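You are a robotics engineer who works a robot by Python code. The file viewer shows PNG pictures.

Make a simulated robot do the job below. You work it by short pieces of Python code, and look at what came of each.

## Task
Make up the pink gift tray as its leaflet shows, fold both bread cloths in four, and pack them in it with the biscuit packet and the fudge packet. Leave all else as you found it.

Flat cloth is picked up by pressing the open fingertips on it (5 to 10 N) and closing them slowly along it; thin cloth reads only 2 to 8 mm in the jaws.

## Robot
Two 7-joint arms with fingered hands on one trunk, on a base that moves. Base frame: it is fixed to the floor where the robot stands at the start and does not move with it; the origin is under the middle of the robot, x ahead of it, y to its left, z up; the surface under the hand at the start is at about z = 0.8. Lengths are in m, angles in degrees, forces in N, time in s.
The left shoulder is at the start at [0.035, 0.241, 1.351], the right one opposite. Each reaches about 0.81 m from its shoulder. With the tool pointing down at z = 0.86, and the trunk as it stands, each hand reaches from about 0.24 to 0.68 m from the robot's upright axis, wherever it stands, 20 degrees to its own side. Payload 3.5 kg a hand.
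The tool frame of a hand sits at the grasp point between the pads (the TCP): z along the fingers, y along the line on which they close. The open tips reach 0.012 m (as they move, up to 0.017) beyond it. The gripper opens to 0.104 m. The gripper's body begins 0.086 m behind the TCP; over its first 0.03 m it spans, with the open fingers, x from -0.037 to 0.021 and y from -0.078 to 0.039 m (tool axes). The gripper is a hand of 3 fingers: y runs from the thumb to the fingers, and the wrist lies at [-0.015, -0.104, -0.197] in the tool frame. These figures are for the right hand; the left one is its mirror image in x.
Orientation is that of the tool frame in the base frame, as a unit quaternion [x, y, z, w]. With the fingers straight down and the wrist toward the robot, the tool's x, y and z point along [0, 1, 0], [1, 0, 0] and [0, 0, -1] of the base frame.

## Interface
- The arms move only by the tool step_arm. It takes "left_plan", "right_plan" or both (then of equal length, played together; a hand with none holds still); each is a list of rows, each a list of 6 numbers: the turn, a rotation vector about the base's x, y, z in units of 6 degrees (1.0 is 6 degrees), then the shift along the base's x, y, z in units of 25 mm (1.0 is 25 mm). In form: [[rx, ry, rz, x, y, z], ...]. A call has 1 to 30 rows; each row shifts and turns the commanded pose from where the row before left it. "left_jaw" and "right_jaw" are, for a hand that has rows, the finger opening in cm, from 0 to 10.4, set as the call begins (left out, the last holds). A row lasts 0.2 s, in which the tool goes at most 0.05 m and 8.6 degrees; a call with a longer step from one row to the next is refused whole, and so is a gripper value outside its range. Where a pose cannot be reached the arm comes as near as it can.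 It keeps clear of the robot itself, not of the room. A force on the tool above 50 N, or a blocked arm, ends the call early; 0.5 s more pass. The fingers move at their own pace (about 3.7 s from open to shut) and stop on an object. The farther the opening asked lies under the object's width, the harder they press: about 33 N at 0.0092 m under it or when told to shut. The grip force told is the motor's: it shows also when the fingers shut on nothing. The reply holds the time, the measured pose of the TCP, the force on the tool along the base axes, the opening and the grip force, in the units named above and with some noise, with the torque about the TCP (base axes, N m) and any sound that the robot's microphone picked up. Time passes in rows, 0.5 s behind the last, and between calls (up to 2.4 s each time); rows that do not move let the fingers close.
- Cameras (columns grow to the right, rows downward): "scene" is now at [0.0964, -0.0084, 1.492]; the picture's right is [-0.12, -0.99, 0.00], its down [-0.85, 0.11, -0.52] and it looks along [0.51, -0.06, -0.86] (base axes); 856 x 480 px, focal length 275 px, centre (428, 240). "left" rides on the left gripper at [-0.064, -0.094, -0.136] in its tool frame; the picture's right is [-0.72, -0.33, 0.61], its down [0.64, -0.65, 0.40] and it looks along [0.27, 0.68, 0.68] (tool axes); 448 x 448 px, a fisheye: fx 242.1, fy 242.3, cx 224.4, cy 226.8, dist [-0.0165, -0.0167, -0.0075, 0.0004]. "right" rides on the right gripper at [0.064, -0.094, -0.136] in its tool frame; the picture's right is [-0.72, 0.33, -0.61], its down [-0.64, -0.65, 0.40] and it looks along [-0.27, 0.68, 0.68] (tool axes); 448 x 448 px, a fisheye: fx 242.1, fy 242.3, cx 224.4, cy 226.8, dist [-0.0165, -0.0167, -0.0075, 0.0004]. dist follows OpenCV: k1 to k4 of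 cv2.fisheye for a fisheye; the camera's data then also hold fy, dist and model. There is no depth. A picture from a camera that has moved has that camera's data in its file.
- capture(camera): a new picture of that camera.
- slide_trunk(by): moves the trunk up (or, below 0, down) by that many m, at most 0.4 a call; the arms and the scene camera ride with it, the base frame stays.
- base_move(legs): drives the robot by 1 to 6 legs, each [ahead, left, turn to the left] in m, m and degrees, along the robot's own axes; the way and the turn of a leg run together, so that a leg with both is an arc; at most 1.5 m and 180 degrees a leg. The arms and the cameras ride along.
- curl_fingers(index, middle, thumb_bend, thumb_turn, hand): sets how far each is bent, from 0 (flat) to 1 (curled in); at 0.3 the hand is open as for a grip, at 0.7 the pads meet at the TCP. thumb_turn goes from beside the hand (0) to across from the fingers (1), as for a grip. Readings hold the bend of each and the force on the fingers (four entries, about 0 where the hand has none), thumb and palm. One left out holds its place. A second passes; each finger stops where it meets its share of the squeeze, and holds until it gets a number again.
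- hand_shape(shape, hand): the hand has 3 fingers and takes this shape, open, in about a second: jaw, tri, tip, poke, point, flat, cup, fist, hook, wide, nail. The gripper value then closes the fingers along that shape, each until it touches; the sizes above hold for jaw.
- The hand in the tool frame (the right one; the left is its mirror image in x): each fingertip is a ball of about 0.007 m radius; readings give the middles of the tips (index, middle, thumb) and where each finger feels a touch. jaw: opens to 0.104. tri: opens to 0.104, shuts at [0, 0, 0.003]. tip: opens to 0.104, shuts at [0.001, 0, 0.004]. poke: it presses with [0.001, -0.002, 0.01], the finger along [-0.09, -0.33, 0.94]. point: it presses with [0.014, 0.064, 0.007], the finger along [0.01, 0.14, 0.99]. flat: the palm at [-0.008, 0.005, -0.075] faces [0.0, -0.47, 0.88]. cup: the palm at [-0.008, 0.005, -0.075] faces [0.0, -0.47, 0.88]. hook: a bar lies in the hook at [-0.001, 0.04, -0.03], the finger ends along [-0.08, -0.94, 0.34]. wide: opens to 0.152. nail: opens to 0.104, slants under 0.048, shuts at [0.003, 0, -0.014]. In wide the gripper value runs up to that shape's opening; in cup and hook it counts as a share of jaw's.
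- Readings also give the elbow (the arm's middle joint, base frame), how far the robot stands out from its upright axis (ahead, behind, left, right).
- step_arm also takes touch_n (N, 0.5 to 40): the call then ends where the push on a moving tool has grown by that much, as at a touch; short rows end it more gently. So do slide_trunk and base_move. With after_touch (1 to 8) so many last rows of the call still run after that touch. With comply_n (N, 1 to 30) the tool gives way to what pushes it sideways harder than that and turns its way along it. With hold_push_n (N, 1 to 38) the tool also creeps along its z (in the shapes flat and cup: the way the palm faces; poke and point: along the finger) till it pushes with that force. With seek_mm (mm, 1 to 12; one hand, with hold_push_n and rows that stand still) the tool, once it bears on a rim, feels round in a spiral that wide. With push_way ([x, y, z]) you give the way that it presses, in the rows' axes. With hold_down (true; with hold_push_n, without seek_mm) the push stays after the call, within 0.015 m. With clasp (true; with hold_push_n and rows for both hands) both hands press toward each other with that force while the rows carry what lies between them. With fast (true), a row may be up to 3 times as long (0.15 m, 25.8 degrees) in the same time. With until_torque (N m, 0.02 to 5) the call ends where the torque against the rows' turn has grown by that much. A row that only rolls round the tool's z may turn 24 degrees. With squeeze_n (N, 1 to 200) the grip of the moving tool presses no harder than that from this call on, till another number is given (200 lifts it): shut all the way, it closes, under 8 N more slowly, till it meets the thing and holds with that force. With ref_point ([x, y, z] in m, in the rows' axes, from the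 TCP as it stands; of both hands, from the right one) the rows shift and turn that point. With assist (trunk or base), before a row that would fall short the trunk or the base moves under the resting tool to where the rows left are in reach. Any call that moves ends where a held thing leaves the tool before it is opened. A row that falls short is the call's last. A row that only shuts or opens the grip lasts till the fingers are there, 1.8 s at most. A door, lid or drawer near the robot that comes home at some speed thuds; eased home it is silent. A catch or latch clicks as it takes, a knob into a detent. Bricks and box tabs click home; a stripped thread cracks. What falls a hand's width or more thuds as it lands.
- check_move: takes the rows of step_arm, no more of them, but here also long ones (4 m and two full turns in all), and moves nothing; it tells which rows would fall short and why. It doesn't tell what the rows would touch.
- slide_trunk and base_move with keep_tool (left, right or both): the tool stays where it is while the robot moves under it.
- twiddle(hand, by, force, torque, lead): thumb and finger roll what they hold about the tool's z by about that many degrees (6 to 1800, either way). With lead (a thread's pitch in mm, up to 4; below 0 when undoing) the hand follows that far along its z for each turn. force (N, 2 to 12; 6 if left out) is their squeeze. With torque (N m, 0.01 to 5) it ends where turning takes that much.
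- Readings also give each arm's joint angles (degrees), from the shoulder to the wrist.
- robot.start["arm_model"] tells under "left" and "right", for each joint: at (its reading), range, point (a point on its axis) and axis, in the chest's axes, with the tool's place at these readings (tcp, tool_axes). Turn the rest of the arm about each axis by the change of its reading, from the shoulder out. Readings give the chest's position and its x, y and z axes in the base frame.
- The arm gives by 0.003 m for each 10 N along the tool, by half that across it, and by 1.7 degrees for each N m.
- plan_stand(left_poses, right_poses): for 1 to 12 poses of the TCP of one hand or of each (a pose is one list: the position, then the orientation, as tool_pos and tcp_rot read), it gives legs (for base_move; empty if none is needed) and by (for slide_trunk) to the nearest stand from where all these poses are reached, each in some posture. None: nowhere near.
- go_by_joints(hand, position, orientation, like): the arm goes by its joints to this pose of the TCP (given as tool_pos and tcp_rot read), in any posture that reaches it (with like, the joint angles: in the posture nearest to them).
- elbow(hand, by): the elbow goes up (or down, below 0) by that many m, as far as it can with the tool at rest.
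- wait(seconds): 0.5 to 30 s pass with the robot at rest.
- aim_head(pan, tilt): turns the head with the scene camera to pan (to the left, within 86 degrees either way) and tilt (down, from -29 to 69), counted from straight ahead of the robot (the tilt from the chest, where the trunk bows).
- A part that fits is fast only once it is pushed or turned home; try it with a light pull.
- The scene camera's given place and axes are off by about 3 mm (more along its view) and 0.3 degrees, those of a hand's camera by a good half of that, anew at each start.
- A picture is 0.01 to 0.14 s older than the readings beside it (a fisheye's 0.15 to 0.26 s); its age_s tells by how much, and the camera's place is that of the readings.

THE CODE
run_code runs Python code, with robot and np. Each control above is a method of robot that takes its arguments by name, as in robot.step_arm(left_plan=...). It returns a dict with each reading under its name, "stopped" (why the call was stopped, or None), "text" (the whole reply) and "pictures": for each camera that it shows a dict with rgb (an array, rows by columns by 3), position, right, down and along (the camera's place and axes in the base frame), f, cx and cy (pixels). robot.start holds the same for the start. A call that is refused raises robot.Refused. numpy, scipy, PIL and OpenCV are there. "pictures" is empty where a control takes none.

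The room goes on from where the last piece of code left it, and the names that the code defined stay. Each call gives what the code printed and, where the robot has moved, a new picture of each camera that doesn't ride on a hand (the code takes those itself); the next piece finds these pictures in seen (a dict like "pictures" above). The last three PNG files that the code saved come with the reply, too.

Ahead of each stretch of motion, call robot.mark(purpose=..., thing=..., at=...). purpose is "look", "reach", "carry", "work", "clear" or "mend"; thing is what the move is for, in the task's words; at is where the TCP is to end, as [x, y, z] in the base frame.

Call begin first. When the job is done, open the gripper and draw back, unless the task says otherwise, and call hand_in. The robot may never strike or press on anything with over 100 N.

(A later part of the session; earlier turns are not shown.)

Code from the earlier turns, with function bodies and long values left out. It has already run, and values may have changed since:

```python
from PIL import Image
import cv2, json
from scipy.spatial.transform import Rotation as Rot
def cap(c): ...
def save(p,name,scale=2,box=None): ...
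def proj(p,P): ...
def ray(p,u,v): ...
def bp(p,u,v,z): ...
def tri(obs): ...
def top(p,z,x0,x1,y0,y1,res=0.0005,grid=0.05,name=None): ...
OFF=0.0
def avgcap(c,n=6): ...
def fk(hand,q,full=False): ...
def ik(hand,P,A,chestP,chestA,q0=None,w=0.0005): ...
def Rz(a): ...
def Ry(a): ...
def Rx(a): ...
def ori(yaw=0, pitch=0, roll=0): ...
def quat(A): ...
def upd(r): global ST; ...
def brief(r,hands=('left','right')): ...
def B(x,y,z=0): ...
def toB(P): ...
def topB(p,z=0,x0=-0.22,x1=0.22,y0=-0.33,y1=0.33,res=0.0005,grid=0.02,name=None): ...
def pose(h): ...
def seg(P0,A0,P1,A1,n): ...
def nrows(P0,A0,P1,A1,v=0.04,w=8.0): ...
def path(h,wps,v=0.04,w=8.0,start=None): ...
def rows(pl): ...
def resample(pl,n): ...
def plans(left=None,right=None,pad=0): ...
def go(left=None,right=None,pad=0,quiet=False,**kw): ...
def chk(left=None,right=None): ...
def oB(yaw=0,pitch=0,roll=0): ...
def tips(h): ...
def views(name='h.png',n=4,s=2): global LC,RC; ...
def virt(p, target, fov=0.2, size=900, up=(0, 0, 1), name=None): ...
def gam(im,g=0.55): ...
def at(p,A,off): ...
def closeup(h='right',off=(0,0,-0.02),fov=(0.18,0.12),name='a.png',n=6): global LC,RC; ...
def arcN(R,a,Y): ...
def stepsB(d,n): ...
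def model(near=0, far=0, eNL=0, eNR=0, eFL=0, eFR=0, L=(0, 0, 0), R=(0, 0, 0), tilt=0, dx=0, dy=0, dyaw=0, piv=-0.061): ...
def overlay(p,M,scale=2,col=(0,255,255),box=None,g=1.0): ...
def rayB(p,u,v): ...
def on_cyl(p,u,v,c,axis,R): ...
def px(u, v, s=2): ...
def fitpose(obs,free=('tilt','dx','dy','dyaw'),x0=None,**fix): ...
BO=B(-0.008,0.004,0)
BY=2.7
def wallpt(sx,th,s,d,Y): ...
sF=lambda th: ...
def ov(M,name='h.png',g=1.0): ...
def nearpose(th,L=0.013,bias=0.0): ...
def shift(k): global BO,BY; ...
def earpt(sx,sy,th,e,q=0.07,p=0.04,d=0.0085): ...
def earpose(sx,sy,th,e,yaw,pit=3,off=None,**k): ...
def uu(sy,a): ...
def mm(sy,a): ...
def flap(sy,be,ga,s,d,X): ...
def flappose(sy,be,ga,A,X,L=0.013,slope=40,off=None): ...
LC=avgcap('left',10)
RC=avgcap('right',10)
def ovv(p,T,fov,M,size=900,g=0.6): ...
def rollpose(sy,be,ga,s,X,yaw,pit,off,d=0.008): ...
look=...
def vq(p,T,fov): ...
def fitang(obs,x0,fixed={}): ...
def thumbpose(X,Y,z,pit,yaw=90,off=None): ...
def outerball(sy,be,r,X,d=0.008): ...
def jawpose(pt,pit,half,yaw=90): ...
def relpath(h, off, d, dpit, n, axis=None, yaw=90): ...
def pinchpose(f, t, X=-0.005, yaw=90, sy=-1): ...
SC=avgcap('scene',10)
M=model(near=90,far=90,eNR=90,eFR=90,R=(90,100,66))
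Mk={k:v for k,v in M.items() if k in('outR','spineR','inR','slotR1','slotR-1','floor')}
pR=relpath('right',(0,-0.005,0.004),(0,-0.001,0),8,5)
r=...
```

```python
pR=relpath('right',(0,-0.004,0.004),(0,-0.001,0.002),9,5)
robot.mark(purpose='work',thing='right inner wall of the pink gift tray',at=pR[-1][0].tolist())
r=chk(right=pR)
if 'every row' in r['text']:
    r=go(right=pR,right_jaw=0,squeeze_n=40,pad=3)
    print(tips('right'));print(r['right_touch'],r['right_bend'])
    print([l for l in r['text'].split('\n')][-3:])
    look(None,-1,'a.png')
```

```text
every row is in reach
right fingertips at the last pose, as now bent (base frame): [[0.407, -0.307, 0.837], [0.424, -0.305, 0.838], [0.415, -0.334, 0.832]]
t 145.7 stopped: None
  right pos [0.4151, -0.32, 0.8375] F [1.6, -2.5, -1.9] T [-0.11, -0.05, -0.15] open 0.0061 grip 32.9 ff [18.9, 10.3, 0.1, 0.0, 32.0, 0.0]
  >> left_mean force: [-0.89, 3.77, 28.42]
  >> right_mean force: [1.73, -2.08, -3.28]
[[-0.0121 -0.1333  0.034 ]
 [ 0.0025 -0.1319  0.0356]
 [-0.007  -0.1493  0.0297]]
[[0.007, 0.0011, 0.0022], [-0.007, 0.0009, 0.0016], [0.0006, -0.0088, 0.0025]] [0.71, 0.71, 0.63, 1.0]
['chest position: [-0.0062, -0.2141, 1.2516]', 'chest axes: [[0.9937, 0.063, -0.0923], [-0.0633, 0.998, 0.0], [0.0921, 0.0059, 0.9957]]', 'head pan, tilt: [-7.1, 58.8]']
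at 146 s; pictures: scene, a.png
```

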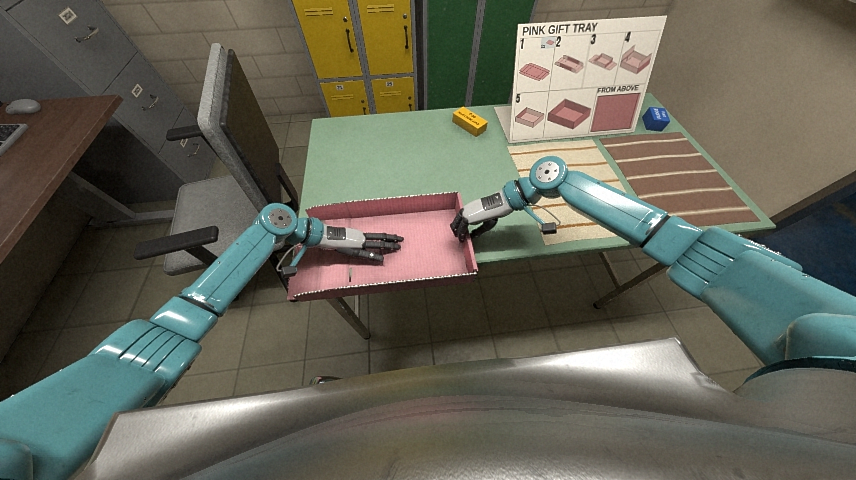

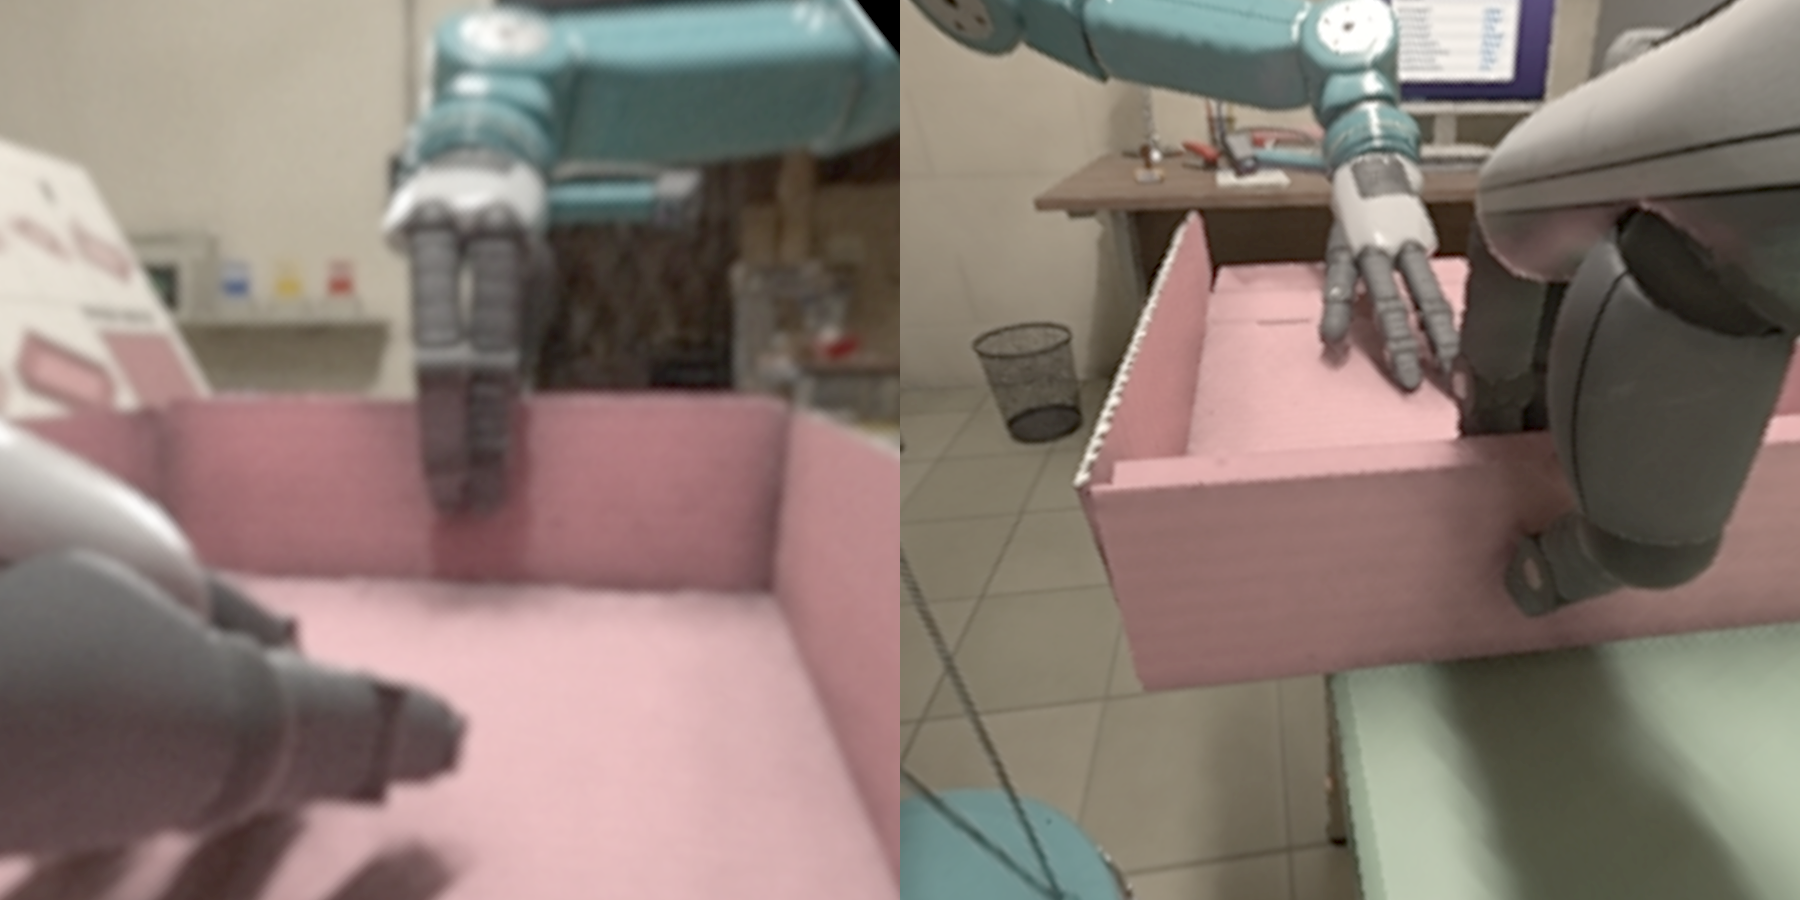

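```python
print(r['text']);print([k for k in r.keys()])
SC=avgcap('scene',10)
M=model(near=90,far=90,eNR=90,eFR=90,R=(90,75,109))
Mk={k:v for k,v in M.items() if k in('outR','spineR','inR','slotR1','slotR-1','floor')}
Image.fromarray(np.hstack([ovv(SC,B(0,-0.13,0.03),0.2,None),ovv(SC,B(0,-0.13,0.03),0.2,Mk)])).save('a.png')
Image.fromarray(np.hstack([ovv(RC,B(-0.09,-0.135,0.05),0.12,None),ovv(RC,B(-0.09,-0.135,0.05),0.12,Mk)])).save('b.png')
Image.fromarray(np.hstack([ovv(LC,B(-0.04,-0.13,0.03),0.2,None),ovv(LC,B(-0.04,-0.13,0.03),0.2,Mk)])).save('c.png')
```

```text
clock: 145.7
left_tool_pos: [0.4106, -0.0694, 0.767]
left_tcp_rot: [0.993, 0.071, 0.018, 0.091]
left_contact_force: [-1.0, 3.9, 28.5]
left_mean force: [-0.89, 3.77, 28.42]
left_still pressing with: 28
left_torque: [-2.94, -0.7, 0.0]
left_opening: 0.0
left_grasp_force: 0.1
left_shape: flat
left_bend: [0.0, 0.0, 0.32, 0.0]
left_finger forces: [0.8, 27.7, 0.1, 0.0, 0.1, 0.0]
left_fingertips: [[-0.0123, 0.0963, -0.0249], [0.0102, 0.1065, -0.0201], [-0.0405, 0.0576, -0.0465]]
left_touch: [[-0.0119, 0.0942, -0.0193], [0.0116, 0.1067, -0.0162], -]
left_joint angles: [32.8, 24.6, -39.1, 69.7, 82.6, -62.2, -78.3]
left_elbow: [0.143, 0.146, 1.01]
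right_tool_pos: [0.4151, -0.32, 0.8375]
right_tcp_rot: [-0.028, 0.99, 0.137, -0.005]
right_contact_force: [1.6, -2.5, -1.9]
right_mean force: [1.73, -2.08, -3.28]
right_torque: [-0.11, -0.05, -0.15]
right_opening: 0.0061
right_grasp_force: 32.9
right_shape: jaw
right_bend: [0.71, 0.71, 0.63, 1.0]
right_finger forces: [18.9, 10.3, 0.1, 0.0, 32.0, 0.0]
right_fingertips: [[0.0073, 0.0037, 0.0031], [-0.0073, 0.0055, 0.0019], [0.0022, -0.0129, 0.0029]]
right_touch: [[0.007, 0.0011, 0.0022], [-0.007, 0.0009, 0.0016], [0.0006, -0.0088, 0.0025]]
right_joint angles: [43.1, 38.9, -55.5, 80.1, 104.8, -58.6, -77.1]
right_elbow: [0.207, -0.613, 1.062]
right joints allow a turn about the tool's z of: [170.0, -120.0]
trunk travel left (down, up): [-0.346, 0.409]
robot x, y, heading: [-0.0394, -0.2143, 3.8]
stands out: [0.5, 0.24, 0.43, 0.49]
chest position: [-0.0062, -0.2141, 1.2516]
chest axes: [[0.9937, 0.063, -0.0923], [-0.0633, 0.998, 0.0], [0.0921, 0.0059, 0.9957]]
head pan, tilt: [-7.1, 58.8]
['stopped', 'text', 'clock', 'left_tool_pos', 'left_tcp_rot', 'left_contact_force', 'left_mean force', 'left_still pressing with', 'left_torque', 'left_opening', 'left_grasp_force', 'left_shape', 'left_bend', 'left_finger forces', 'left_fingertips', 'left_touch', 'left_joint angles', 'left_elbow', 'right_tool_pos', 'right_tcp_rot', 'right_contact_force', 'right_mean force', 'right_torque', 'right_opening', 'right_grasp_force', 'right_shape', 'right_bend', 'right_finger forces', 'right_fingertips', 'right_touch', 'right_joint angles', 'right_elbow', "right joints allow a turn about the tool's z of", 'trunk travel left (down, up)', 'robot x, y, heading', 'stands out', 'chest position', 'chest axes', 'head pan, tilt', 'pictures']
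at 146 s; pictures: a.png, b.png, c.png
```

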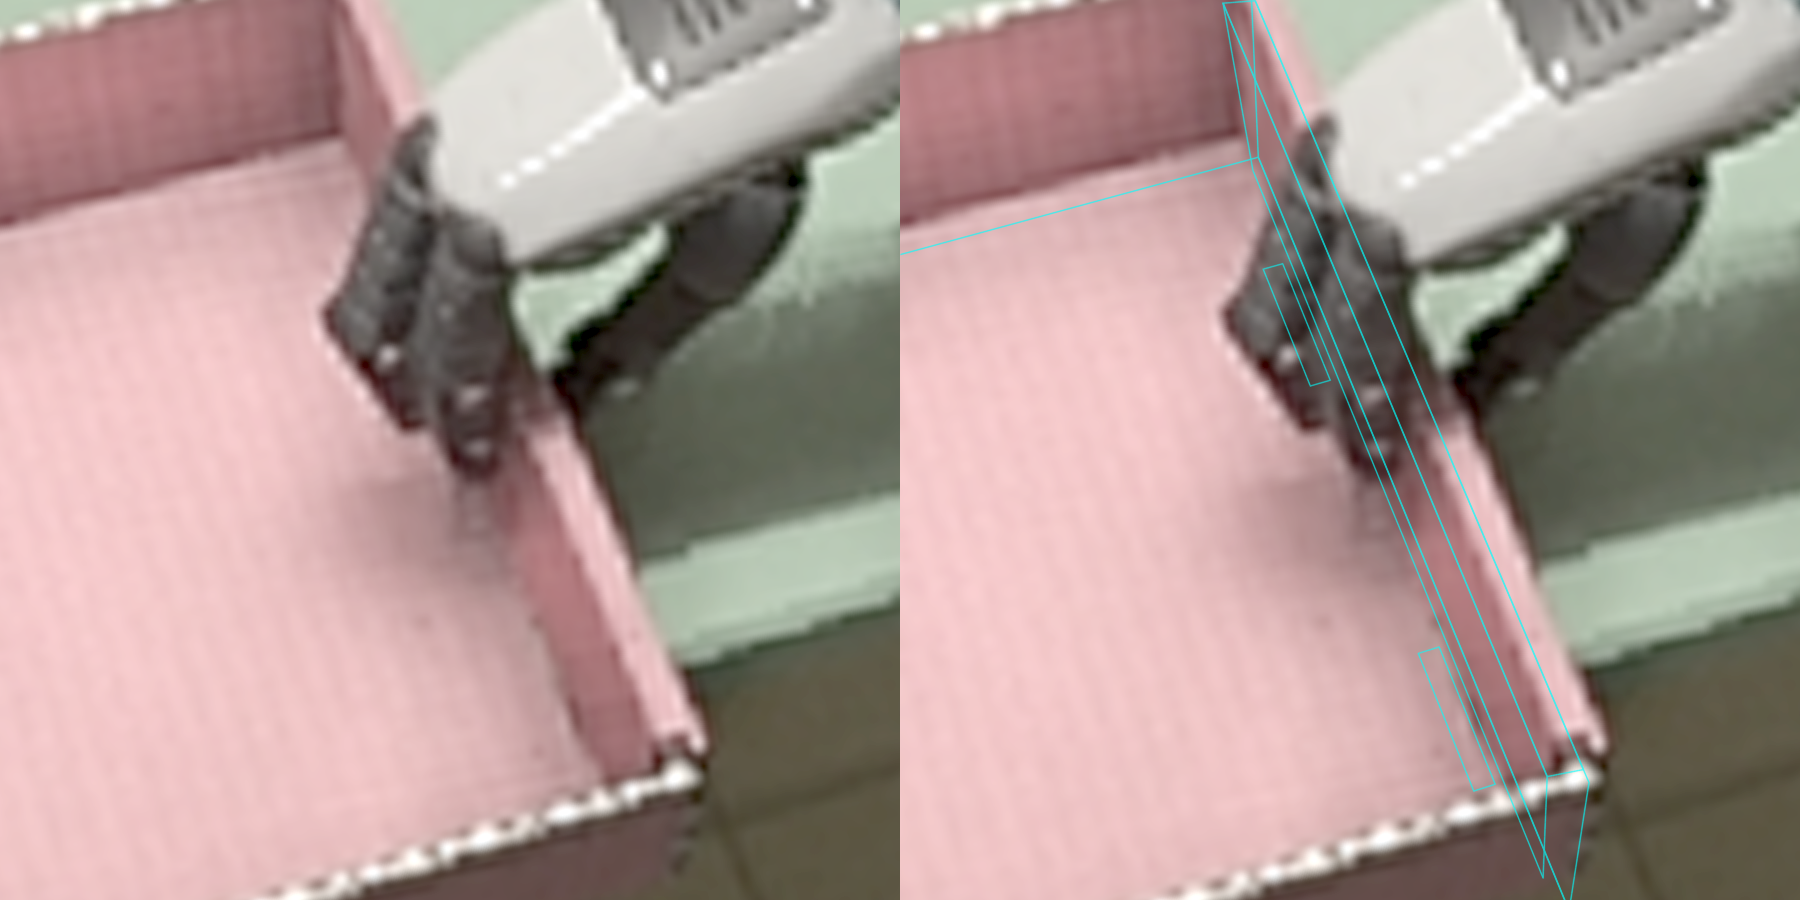

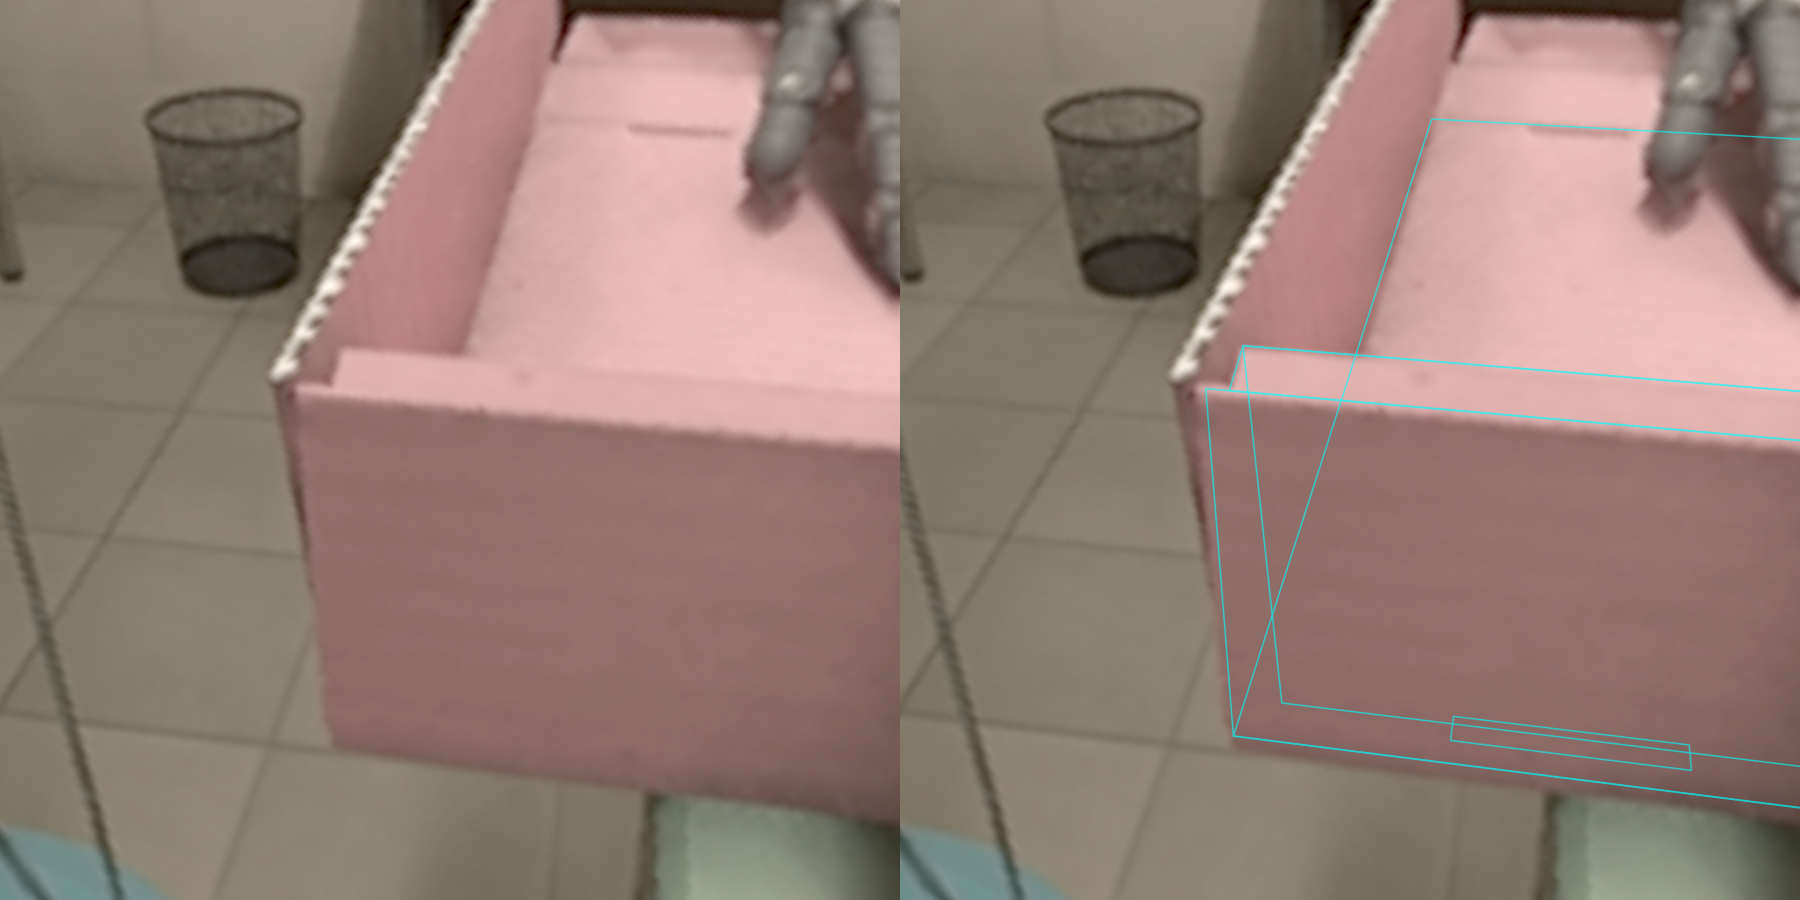

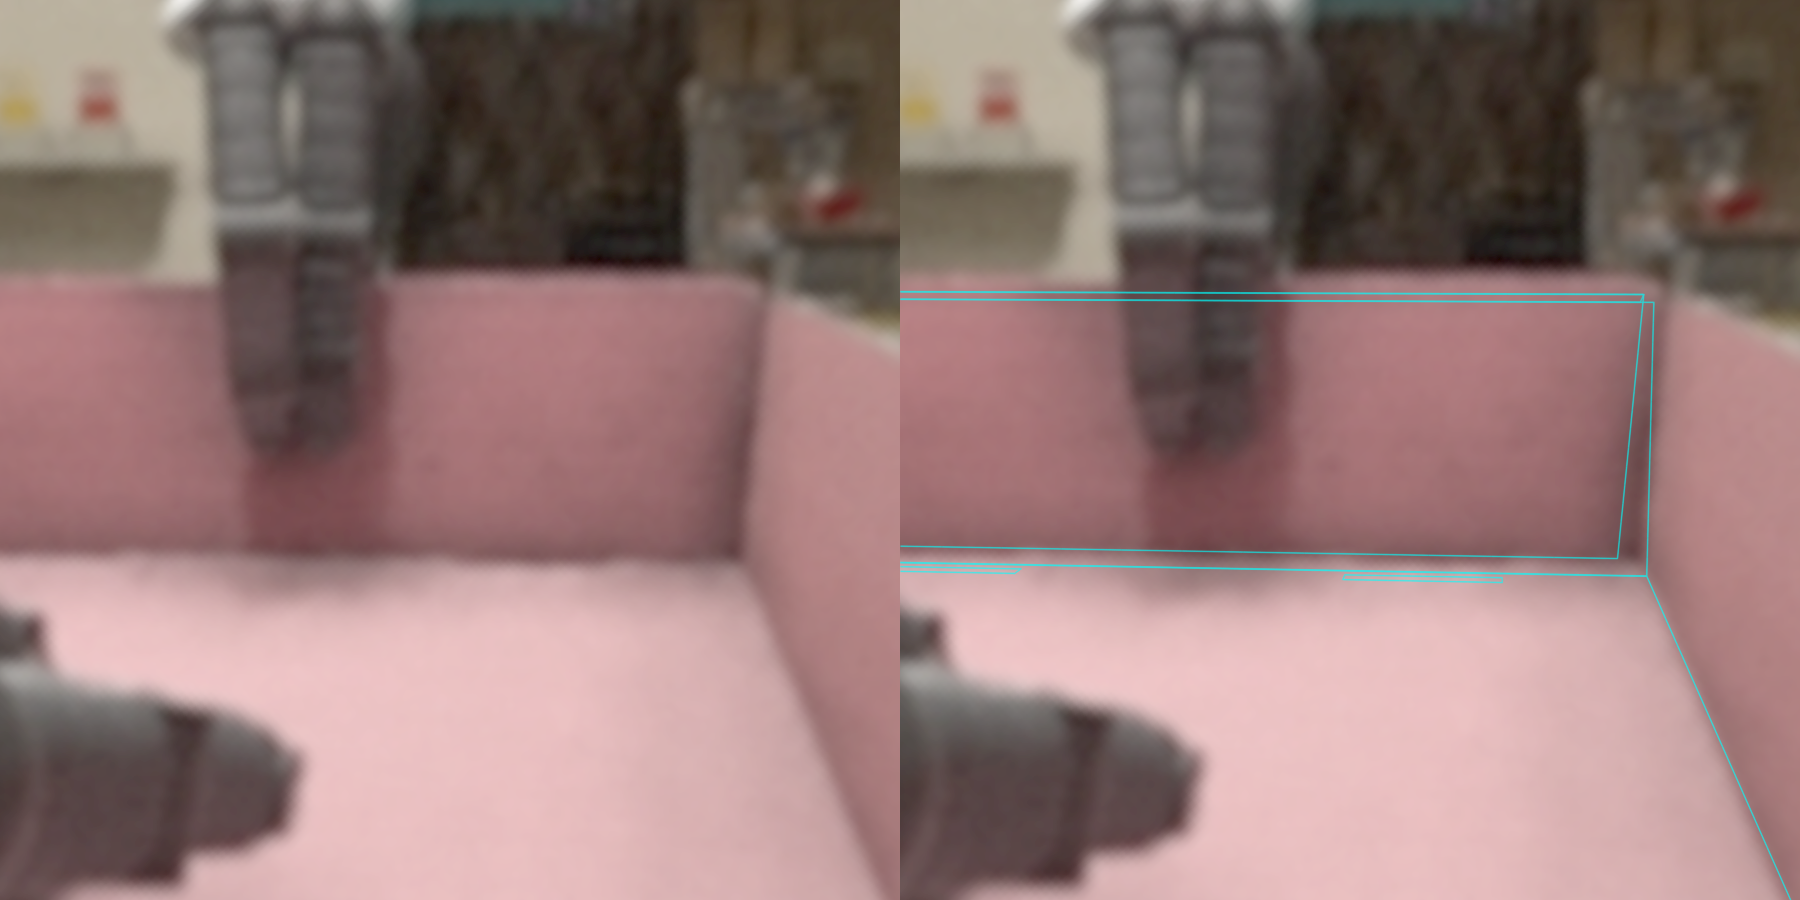

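```python
pR=relpath('right',(0,-0.004,0.003),(0,0,-0.003),-18,6)
robot.mark(purpose='work',thing='right inner wall of the pink gift tray',at=pR[-1][0].tolist())
r=chk(right=pR)
if 'every row' in r['text']:
    r=go(right=pR,right_jaw=0,squeeze_n=20,hold_push_n=12,push_way=[0,0,-1],pad=4)
    print(tips('right'));print(r['right_touch'],r['right_bend'])
    print([l for l in r['text'].split('\n')][-3:])
    look(None,-1,'a.png')
```

```text
every row is in reach
right fingertips at the last pose, as now bent (base frame): [[0.407, -0.314, 0.831], [0.421, -0.312, 0.832], [0.414, -0.33, 0.832]]
t 148.2 stopped: None
  right pos [0.4139, -0.3178, 0.8348] F [-1.8, -3.8, 11.2] T [0.01, 0.04, -0.01] open 0.007 grip 20.0 ff [12.2, 4.6, 0.0, 0.0, 20.2, 0.1]
  >> left_mean force: [0.29, 3.33, 28.0]
  >> right_mean force: [-2.17, -4.12, 11.96]
  >> heard: click, click
[[-0.0096 -0.1313  0.0303]
 [ 0.0047 -0.1305  0.0308]
 [-0.006  -0.1498  0.0314]]
[[0.0041, 0.0, 0.0027], [-0.0095, -0.0002, 0.0027], [-0.0001, -0.0104, 0.0018]] [0.71, 0.71, 0.63, 1.0]
['chest axes: [[0.9938, 0.0631, -0.0914], [-0.0634, 0.998, -0.0001], [0.0912, 0.0059, 0.9958]]', 'head pan, tilt: [-7.1, 58.8]', 'heard: click, click']
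at 148 s; pictures: scene, a.png
```

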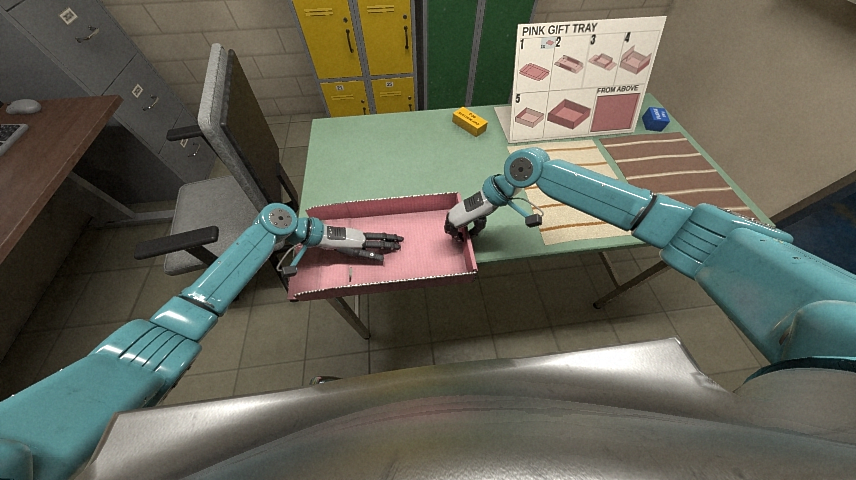

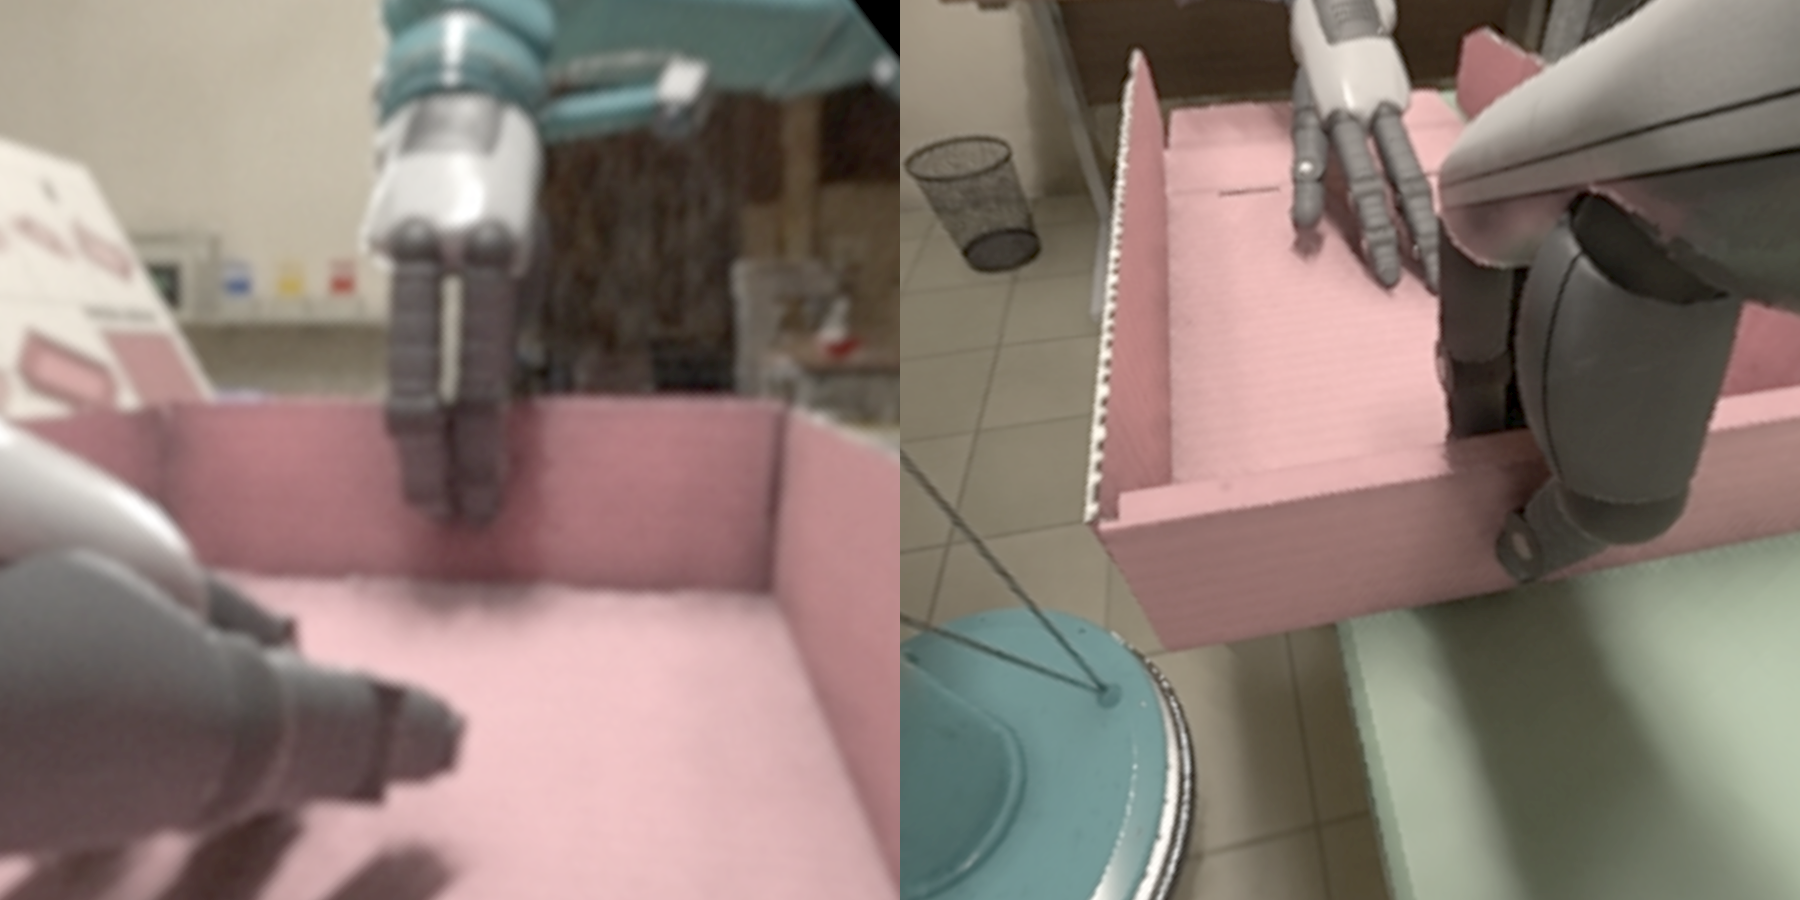

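```python
SC=avgcap('scene',10)
for uv,z in(((200,132),0.95),((217,45),0.95),((272,200),0.55),((135,250),0.66),((217,233),0.66)):
    print(uv,bp(SC,*uv,z).round(3))
# side view of the right hand in its tool frame
P,A=pose('right')
ys=np.arange(0.08,-0.14,-0.00025);zs=np.arange(-0.16,0.03,0.00025)
Y,Z=np.meshgrid(ys,zs);W=P+np.stack([np.full_like(Y,0.006),Y,Z],-1)@A.T
uv=proj(SC,W).astype(np.float32);im=cv2.remap(SC['rgb'],uv[...,0]-OFF,uv[...,1]-OFF,cv2.INTER_CUBIC);im=gam(im,0.6).copy()
for y in np.arange(-0.14,0.081,0.02): c=int((0.08-y)/0.00025);cv2.line(im,(c,0),(c,im.shape[0]),(0,0,255),1);cv2.putText(im,'%d'%round(y*1000),(c+2,12),0,0.4,(0,0,160),1)
for z in np.arange(-0.16,0.03,0.02): c=int((z+0.16)/0.00025);cv2.line(im,(0,c),(im.shape[1],c),(0,0,255),1);cv2.putText(im,'%d'%round(z*1000),(2,c-2),0,0.4,(0,0,160),1)
Image.fromarray(im).save('a.png')
topB(SC,0,-0.2,0.6,-0.35,0.45,res=0.0008,grid=0.05,name='b.png');
```

```text
(200, 132) [0.695 0.311 0.95 ]
(217, 45) [1.146 0.419 0.95 ]
(272, 200) [0.813 0.354 0.55 ]
(135, 250) [0.543 0.65  0.66 ]
(217, 233) [0.591 0.422 0.66 ]
at 148 s; pictures: a.png, b.png
```

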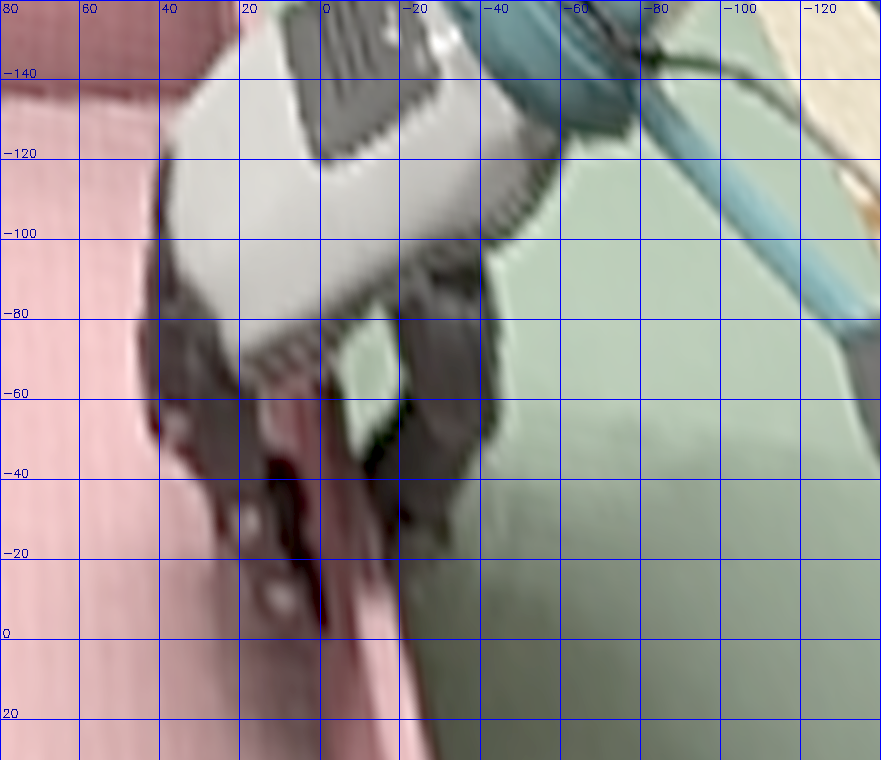

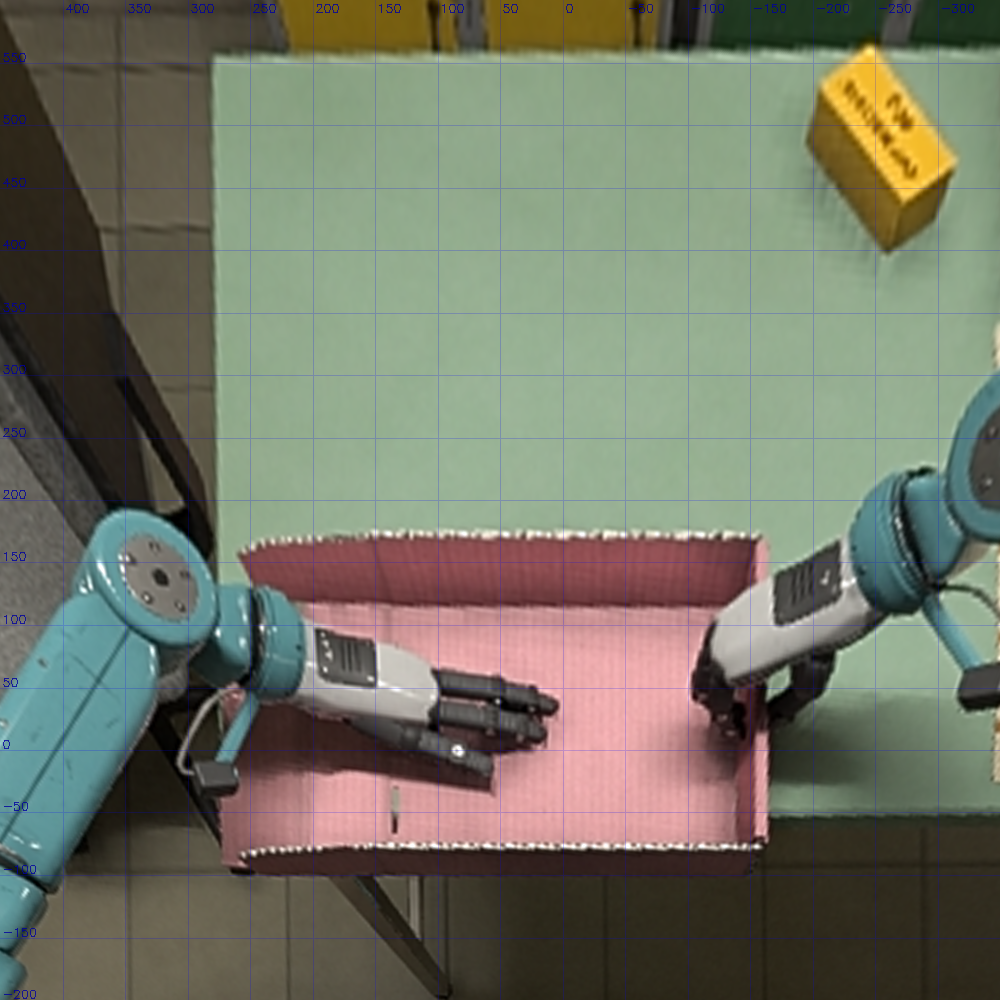

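```python
FO=np.array([0.0025,0.0345,0.0035])
def earposeL(sx,e,yaw=-90,pit=10,q=0.07,p=0.036,extra=0):
    A=oB(yaw,pit);er=np.radians(e);m=Rz(BY)@np.array([sx*np.cos(er),np.sin(er),0])
    d=0.0085+0.0085*abs(m@A[:,0])+extra
    return at(earpt(sx,1,90,e,q=q,p=p,d=d),A,FO),A
def flapL(be,ga,pit,X=0,L=0.02,s=0.041,yaw=-90,curl=17,drop=0):
    A=oB(yaw,pit);a=np.radians(pit-curl);k=np.array([0,np.sin(a),np.cos(a)]);b=np.array([0,-np.cos(a),np.sin(a)])
    E=toB(flap(1,be,ga,0.060,0.001,X));T=E-L*k-0.008*b;n=mm(1,be+ga)
    if (T-E)@n<0.0075 or be+ga>70: T=toB(flap(1,be,ga,s,0.0085,X))
    return at(B(*T)+np.array([0,0,-drop]),A,FO),A
def keyposes(p0=48):
    return [earposeL(-1,0),earposeL(-1,90),earposeL(-1,155),earposeL(1,0,-70),earposeL(1,155,-80),flapL(0,0,p0,drop=0.015),flapL(20,14,p0),flapL(45,30,p0-3),flapL(90,35,35),flapL(90,90,10),flapL(90,125,0)]
def longrows(h,ps,dP=np.zeros(3)):
    P,A=pose(h);out=[]
    for P1,A1 in ps:
        P1=P1+dP;out.append(np.r_[np.degrees(Rot.from_matrix(A1@A.T).as_rotvec())/6,(P1-P)/0.025].tolist());P,A=P1,A1
    return out
ps=keyposes()
for p in ps: print(toB(p[0]).round(3))
for da,dl,dz in((0.08,0.025,0),(0.12,0.08,0),(0.14,0.12,0),(0.12,0.12,-0.04)):
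    dP=Rz(BY)@np.array([0.08-da,0.025-dl,-dz])
    r=robot.check_move(left_plan=longrows('left',[(pose('left')[0]+np.array([0,0,0.12])-dP,pose('left')[1])]+ps,dP));print(da,dl,dz,r['text'][:600]);print()
```

```text
[-0.126  0.245  0.033]
[-0.04   0.183  0.033]
[-0.065  0.118  0.033]
[0.109 0.242 0.033]
[0.055 0.117 0.033]
[-0.002  0.295 -0.061]
[-0.002  0.281  0.013]
[-0.002  0.236  0.067]
[-0.003  0.154  0.092]
[-0.003  0.13   0.074]
[-0.002  0.131  0.053]
0.08 0.025 0 left hand would fall short: row 7, 8, 9 (row 7: the arm is stretched; short by 0.086 m and 16.0 degrees; another posture of the arm reaches the last pose; with assist the robot looks for a place from which the rows are in reach)
left fingertips at the last pose, as now bent (base frame): [[0.39, -0.145, 0.851], [0.413, -0.153, 0.845], [0.36, -0.11, 0.878]]

0.12 0.08 0 left hand would fall short: row 7, 8 (row 7: the arm is stretched; short by 0.04 m and 7.0 degrees; another posture of the arm reaches the last pose; with assist the robot looks for a place from which the rows are in reach)
left fingertips at the last pose, as now bent (base frame): [[0.353, -0.202, 0.851], [0.376, -0.211, 0.845], [0.323, -0.167, 0.878]]

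0.14 0.12 0 left hand would fall short: row 7 (row 7: the arm is stretched; short by 0.016 m and 3.0 degrees; another posture of the arm reaches the last pose; with assist the robot looks for a place from which the rows are in reach)
left fingertips at the last pose, as now bent (base frame): [[0.335, -0.243, 0.851], [0.358, -0.252, 0.845], [0.305, -0.208, 0.878]]

0.12 0.12 -0.04 every row is in reach
left fingertips at the last pose, as now bent (base frame): [[0.355, -0.242, 0.891], [0.378, -0.25, 0.885], [0.325, -0.207, 0.918]]
at 148 s; pictures: scene
```

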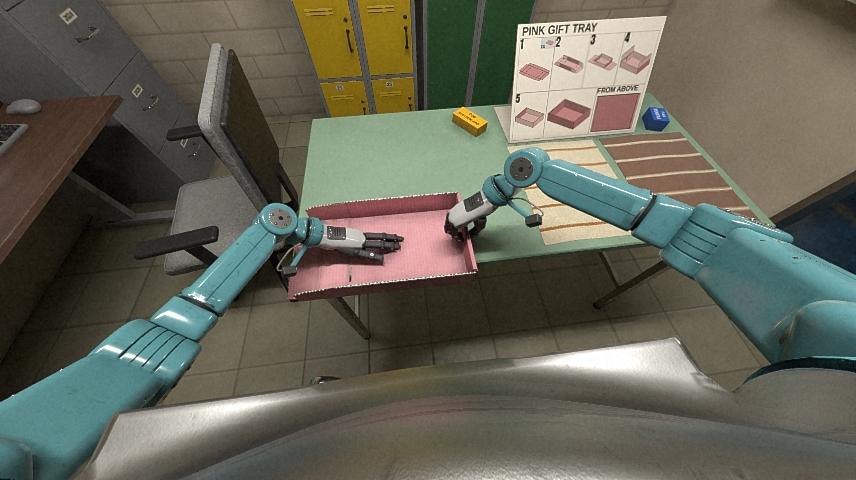

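```python
print('leg foot',bp(SC,367,337,0.0).round(3),bp(SC,597,305,0.0).round(3))
def keyposes(p0=46,y0=-78):
    return [earposeL(-1,0),earposeL(-1,90),earposeL(-1,155),earposeL(1,0,-70),earposeL(1,155,-80),flapL(0,0,p0,drop=0.012,yaw=y0),flapL(20,14,p0,yaw=y0),flapL(45,30,p0-3,yaw=-85),flapL(90,35,35),flapL(90,90,10),flapL(90,125,0)]
ps=keyposes()
for da,dl,dz in((0.12,0.12,0),(0.13,0.14,0),(0.14,0.14,0)):
    dP=Rz(BY)@np.array([0.08-da,0.025-dl,-dz])
    r=robot.check_move(left_plan=longrows('left',[(pose('left')[0]+np.array([0,0,0.12])-dP,pose('left')[1])]+ps,dP));print(da,dl,dz,r['text'][:200])
    A=oB(90,0);P=B(0.01,-0.045,0.011)
    r=robot.check_move(right_plan=longrows('right',[(pose('right')[0]+np.array([0,0,0.06])-dP,pose('right')[1]),(P,A)],dP));print('  right',r['text'][:200])
```

```text
leg foot [0.39  0.063 0.   ] [ 0.478 -1.119  0.   ]
0.12 0.12 0 every row is in reach
left fingertips at the last pose, as now bent (base frame): [[0.355, -0.242, 0.851], [0.378, -0.25, 0.845], [0.325, -0.207, 0.878]]
  right every row is in reach
right fingertips at the last pose, as now bent (base frame): [[0.386, -0.32, 0.804], [0.4, -0.318, 0.805], [0.391, -0.338, 0.805]]
0.13 0.14 0 every row is in reach
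left fingertips at the last pose, as now bent (base frame): [[0.346, -0.263, 0.851], [0.369, -0.271, 0.845], [0.316, -0.228, 0.878]]
  right every row is in reach
right fingertips at the last pose, as now bent (base frame): [[0.377, -0.34, 0.804], [0.391, -0.338, 0.805], [0.382, -0.359, 0.805]]
0.14 0.14 0 every row is in reach
left fingertips at the last pose, as now bent (base frame): [[0.336, -0.263, 0.851], [0.359, -0.272, 0.845], [0.306, -0.228, 0.878]]
  right every row is in reach
right fingertips at the last pose, as now bent (base frame): [[0.367, -0.341, 0.804], [0.381, -0.339, 0.805], [0.372, -0.359, 0.805]]
at 148 s; pictures: scene
```

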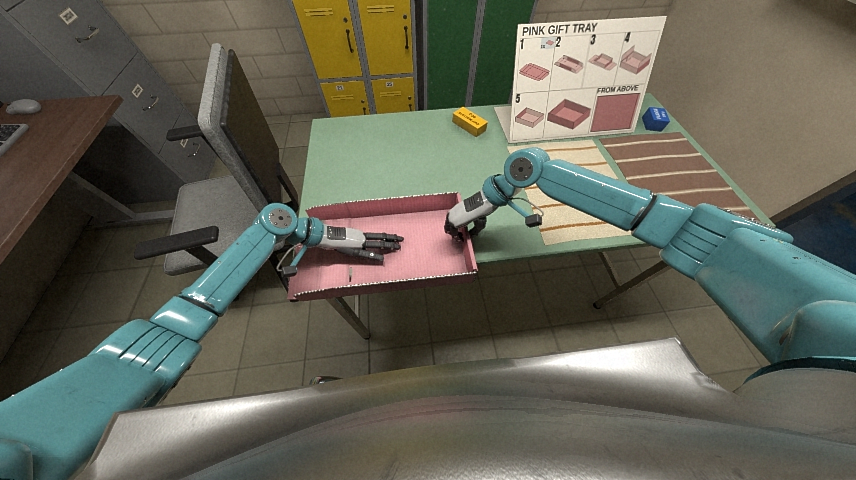

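```python
d=Rz(BY)@np.array([0.08,0.025,0])
PL,AL=pose('left');PR,AR=pose('right')
pL=[(PL,AL),(PL+[0,0,0.004],AL),(PL+[0,0,0.008],AL)]+[(PL+[0,0,0.008]+d*k/8,AL) for k in range(1,9)]
pR=[(PR,AR),(PR+[0,0,0.001],AR),(PR+[0,0,0.002],AR)]+[(PR+[0,0,0.002]+d*k/8,AR) for k in range(1,9)]
robot.mark(purpose='carry',thing='pink gift tray',at=pR[-1][0].tolist())
r=chk(pL,pR)
if 'every row' in r['text']:
    r=go(pL,pR,hold_push_n=4,push_way=[0,0,-1])
    views()
```

```text
every row is in reach
left fingertips at the last pose, as now bent (base frame): [[0.484, -0.13, 0.789], [0.508, -0.137, 0.785], [0.45, -0.094, 0.808]]
right fingertips at the last pose, as now bent (base frame): [[0.488, -0.284, 0.828], [0.502, -0.282, 0.829], [0.493, -0.303, 0.83]]
t 150.7 stopped: None
  left pos [0.4816, -0.0385, 0.7855] F [-2.9, -3.8, 5.8] T [-0.35, -0.21, -0.31] open 0.096 grip 0.1 ff [0.0, 5.6, 0.0, 0.0, 0.0, 0.0]
  right pos [0.4934, -0.2869, 0.8357] F [-1.1, 1.8, 3.5] T [0.05, -0.05, -0.03] open 0.007 grip 20.2 ff [13.0, 5.4, 0.0, 0.0, 16.7, 0.0]
at 151 s; pictures: scene, h.png
```

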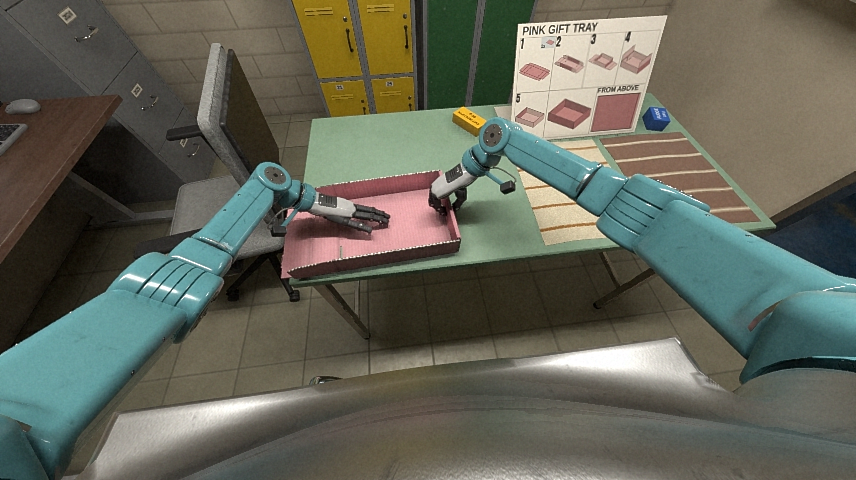

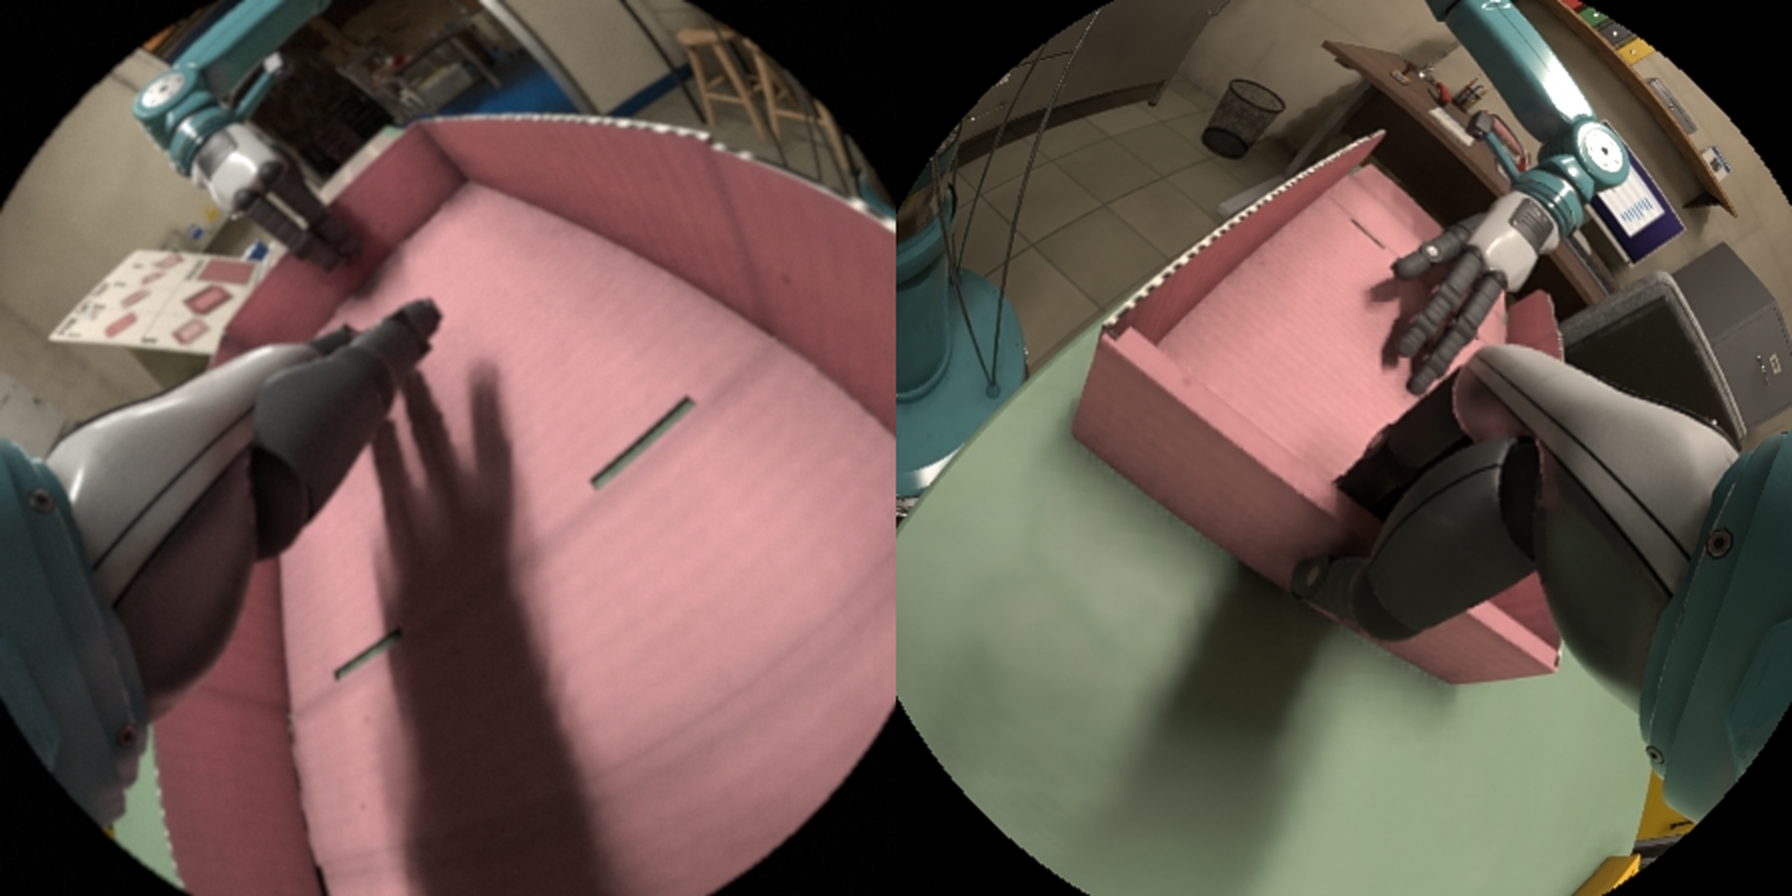

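```python
shift(dict(dx=0.078,dy=0.025,dyaw=0))
obs=[(px(1076,432),(-0.107,-0.1435,0)),(px(1457,684),(0.107,-0.1435,0)),(px(693,401),(-0.074,0.1355,0)),(px(593,486),(-0.038,0.1355,0)),(px(400,632),(0.038,0.1355,0)),(px(336,675),(0.074,0.1355,0))]
k=fitpose(obs,free=('dx','dy','dyaw'))
shift(k);print(BO,BY)
SC=avgcap('scene',10)
topB(SC,0,-0.2,0.3,-0.3,0.4,res=0.0006,grid=0.02,name='b.png');
```

```text
{'dx': -0.0049, 'dy': 0.0041, 'dyaw': 4.0162} res [-0.1  0.4 -1.5 -1.8 -2.7  1.2 -0.3  0.4  2.6 -0.7  1.7  0.2]
[ 0.48320307 -0.14895808  0.8015    ] 7.316152670025744
at 151 s; pictures: b.png
```

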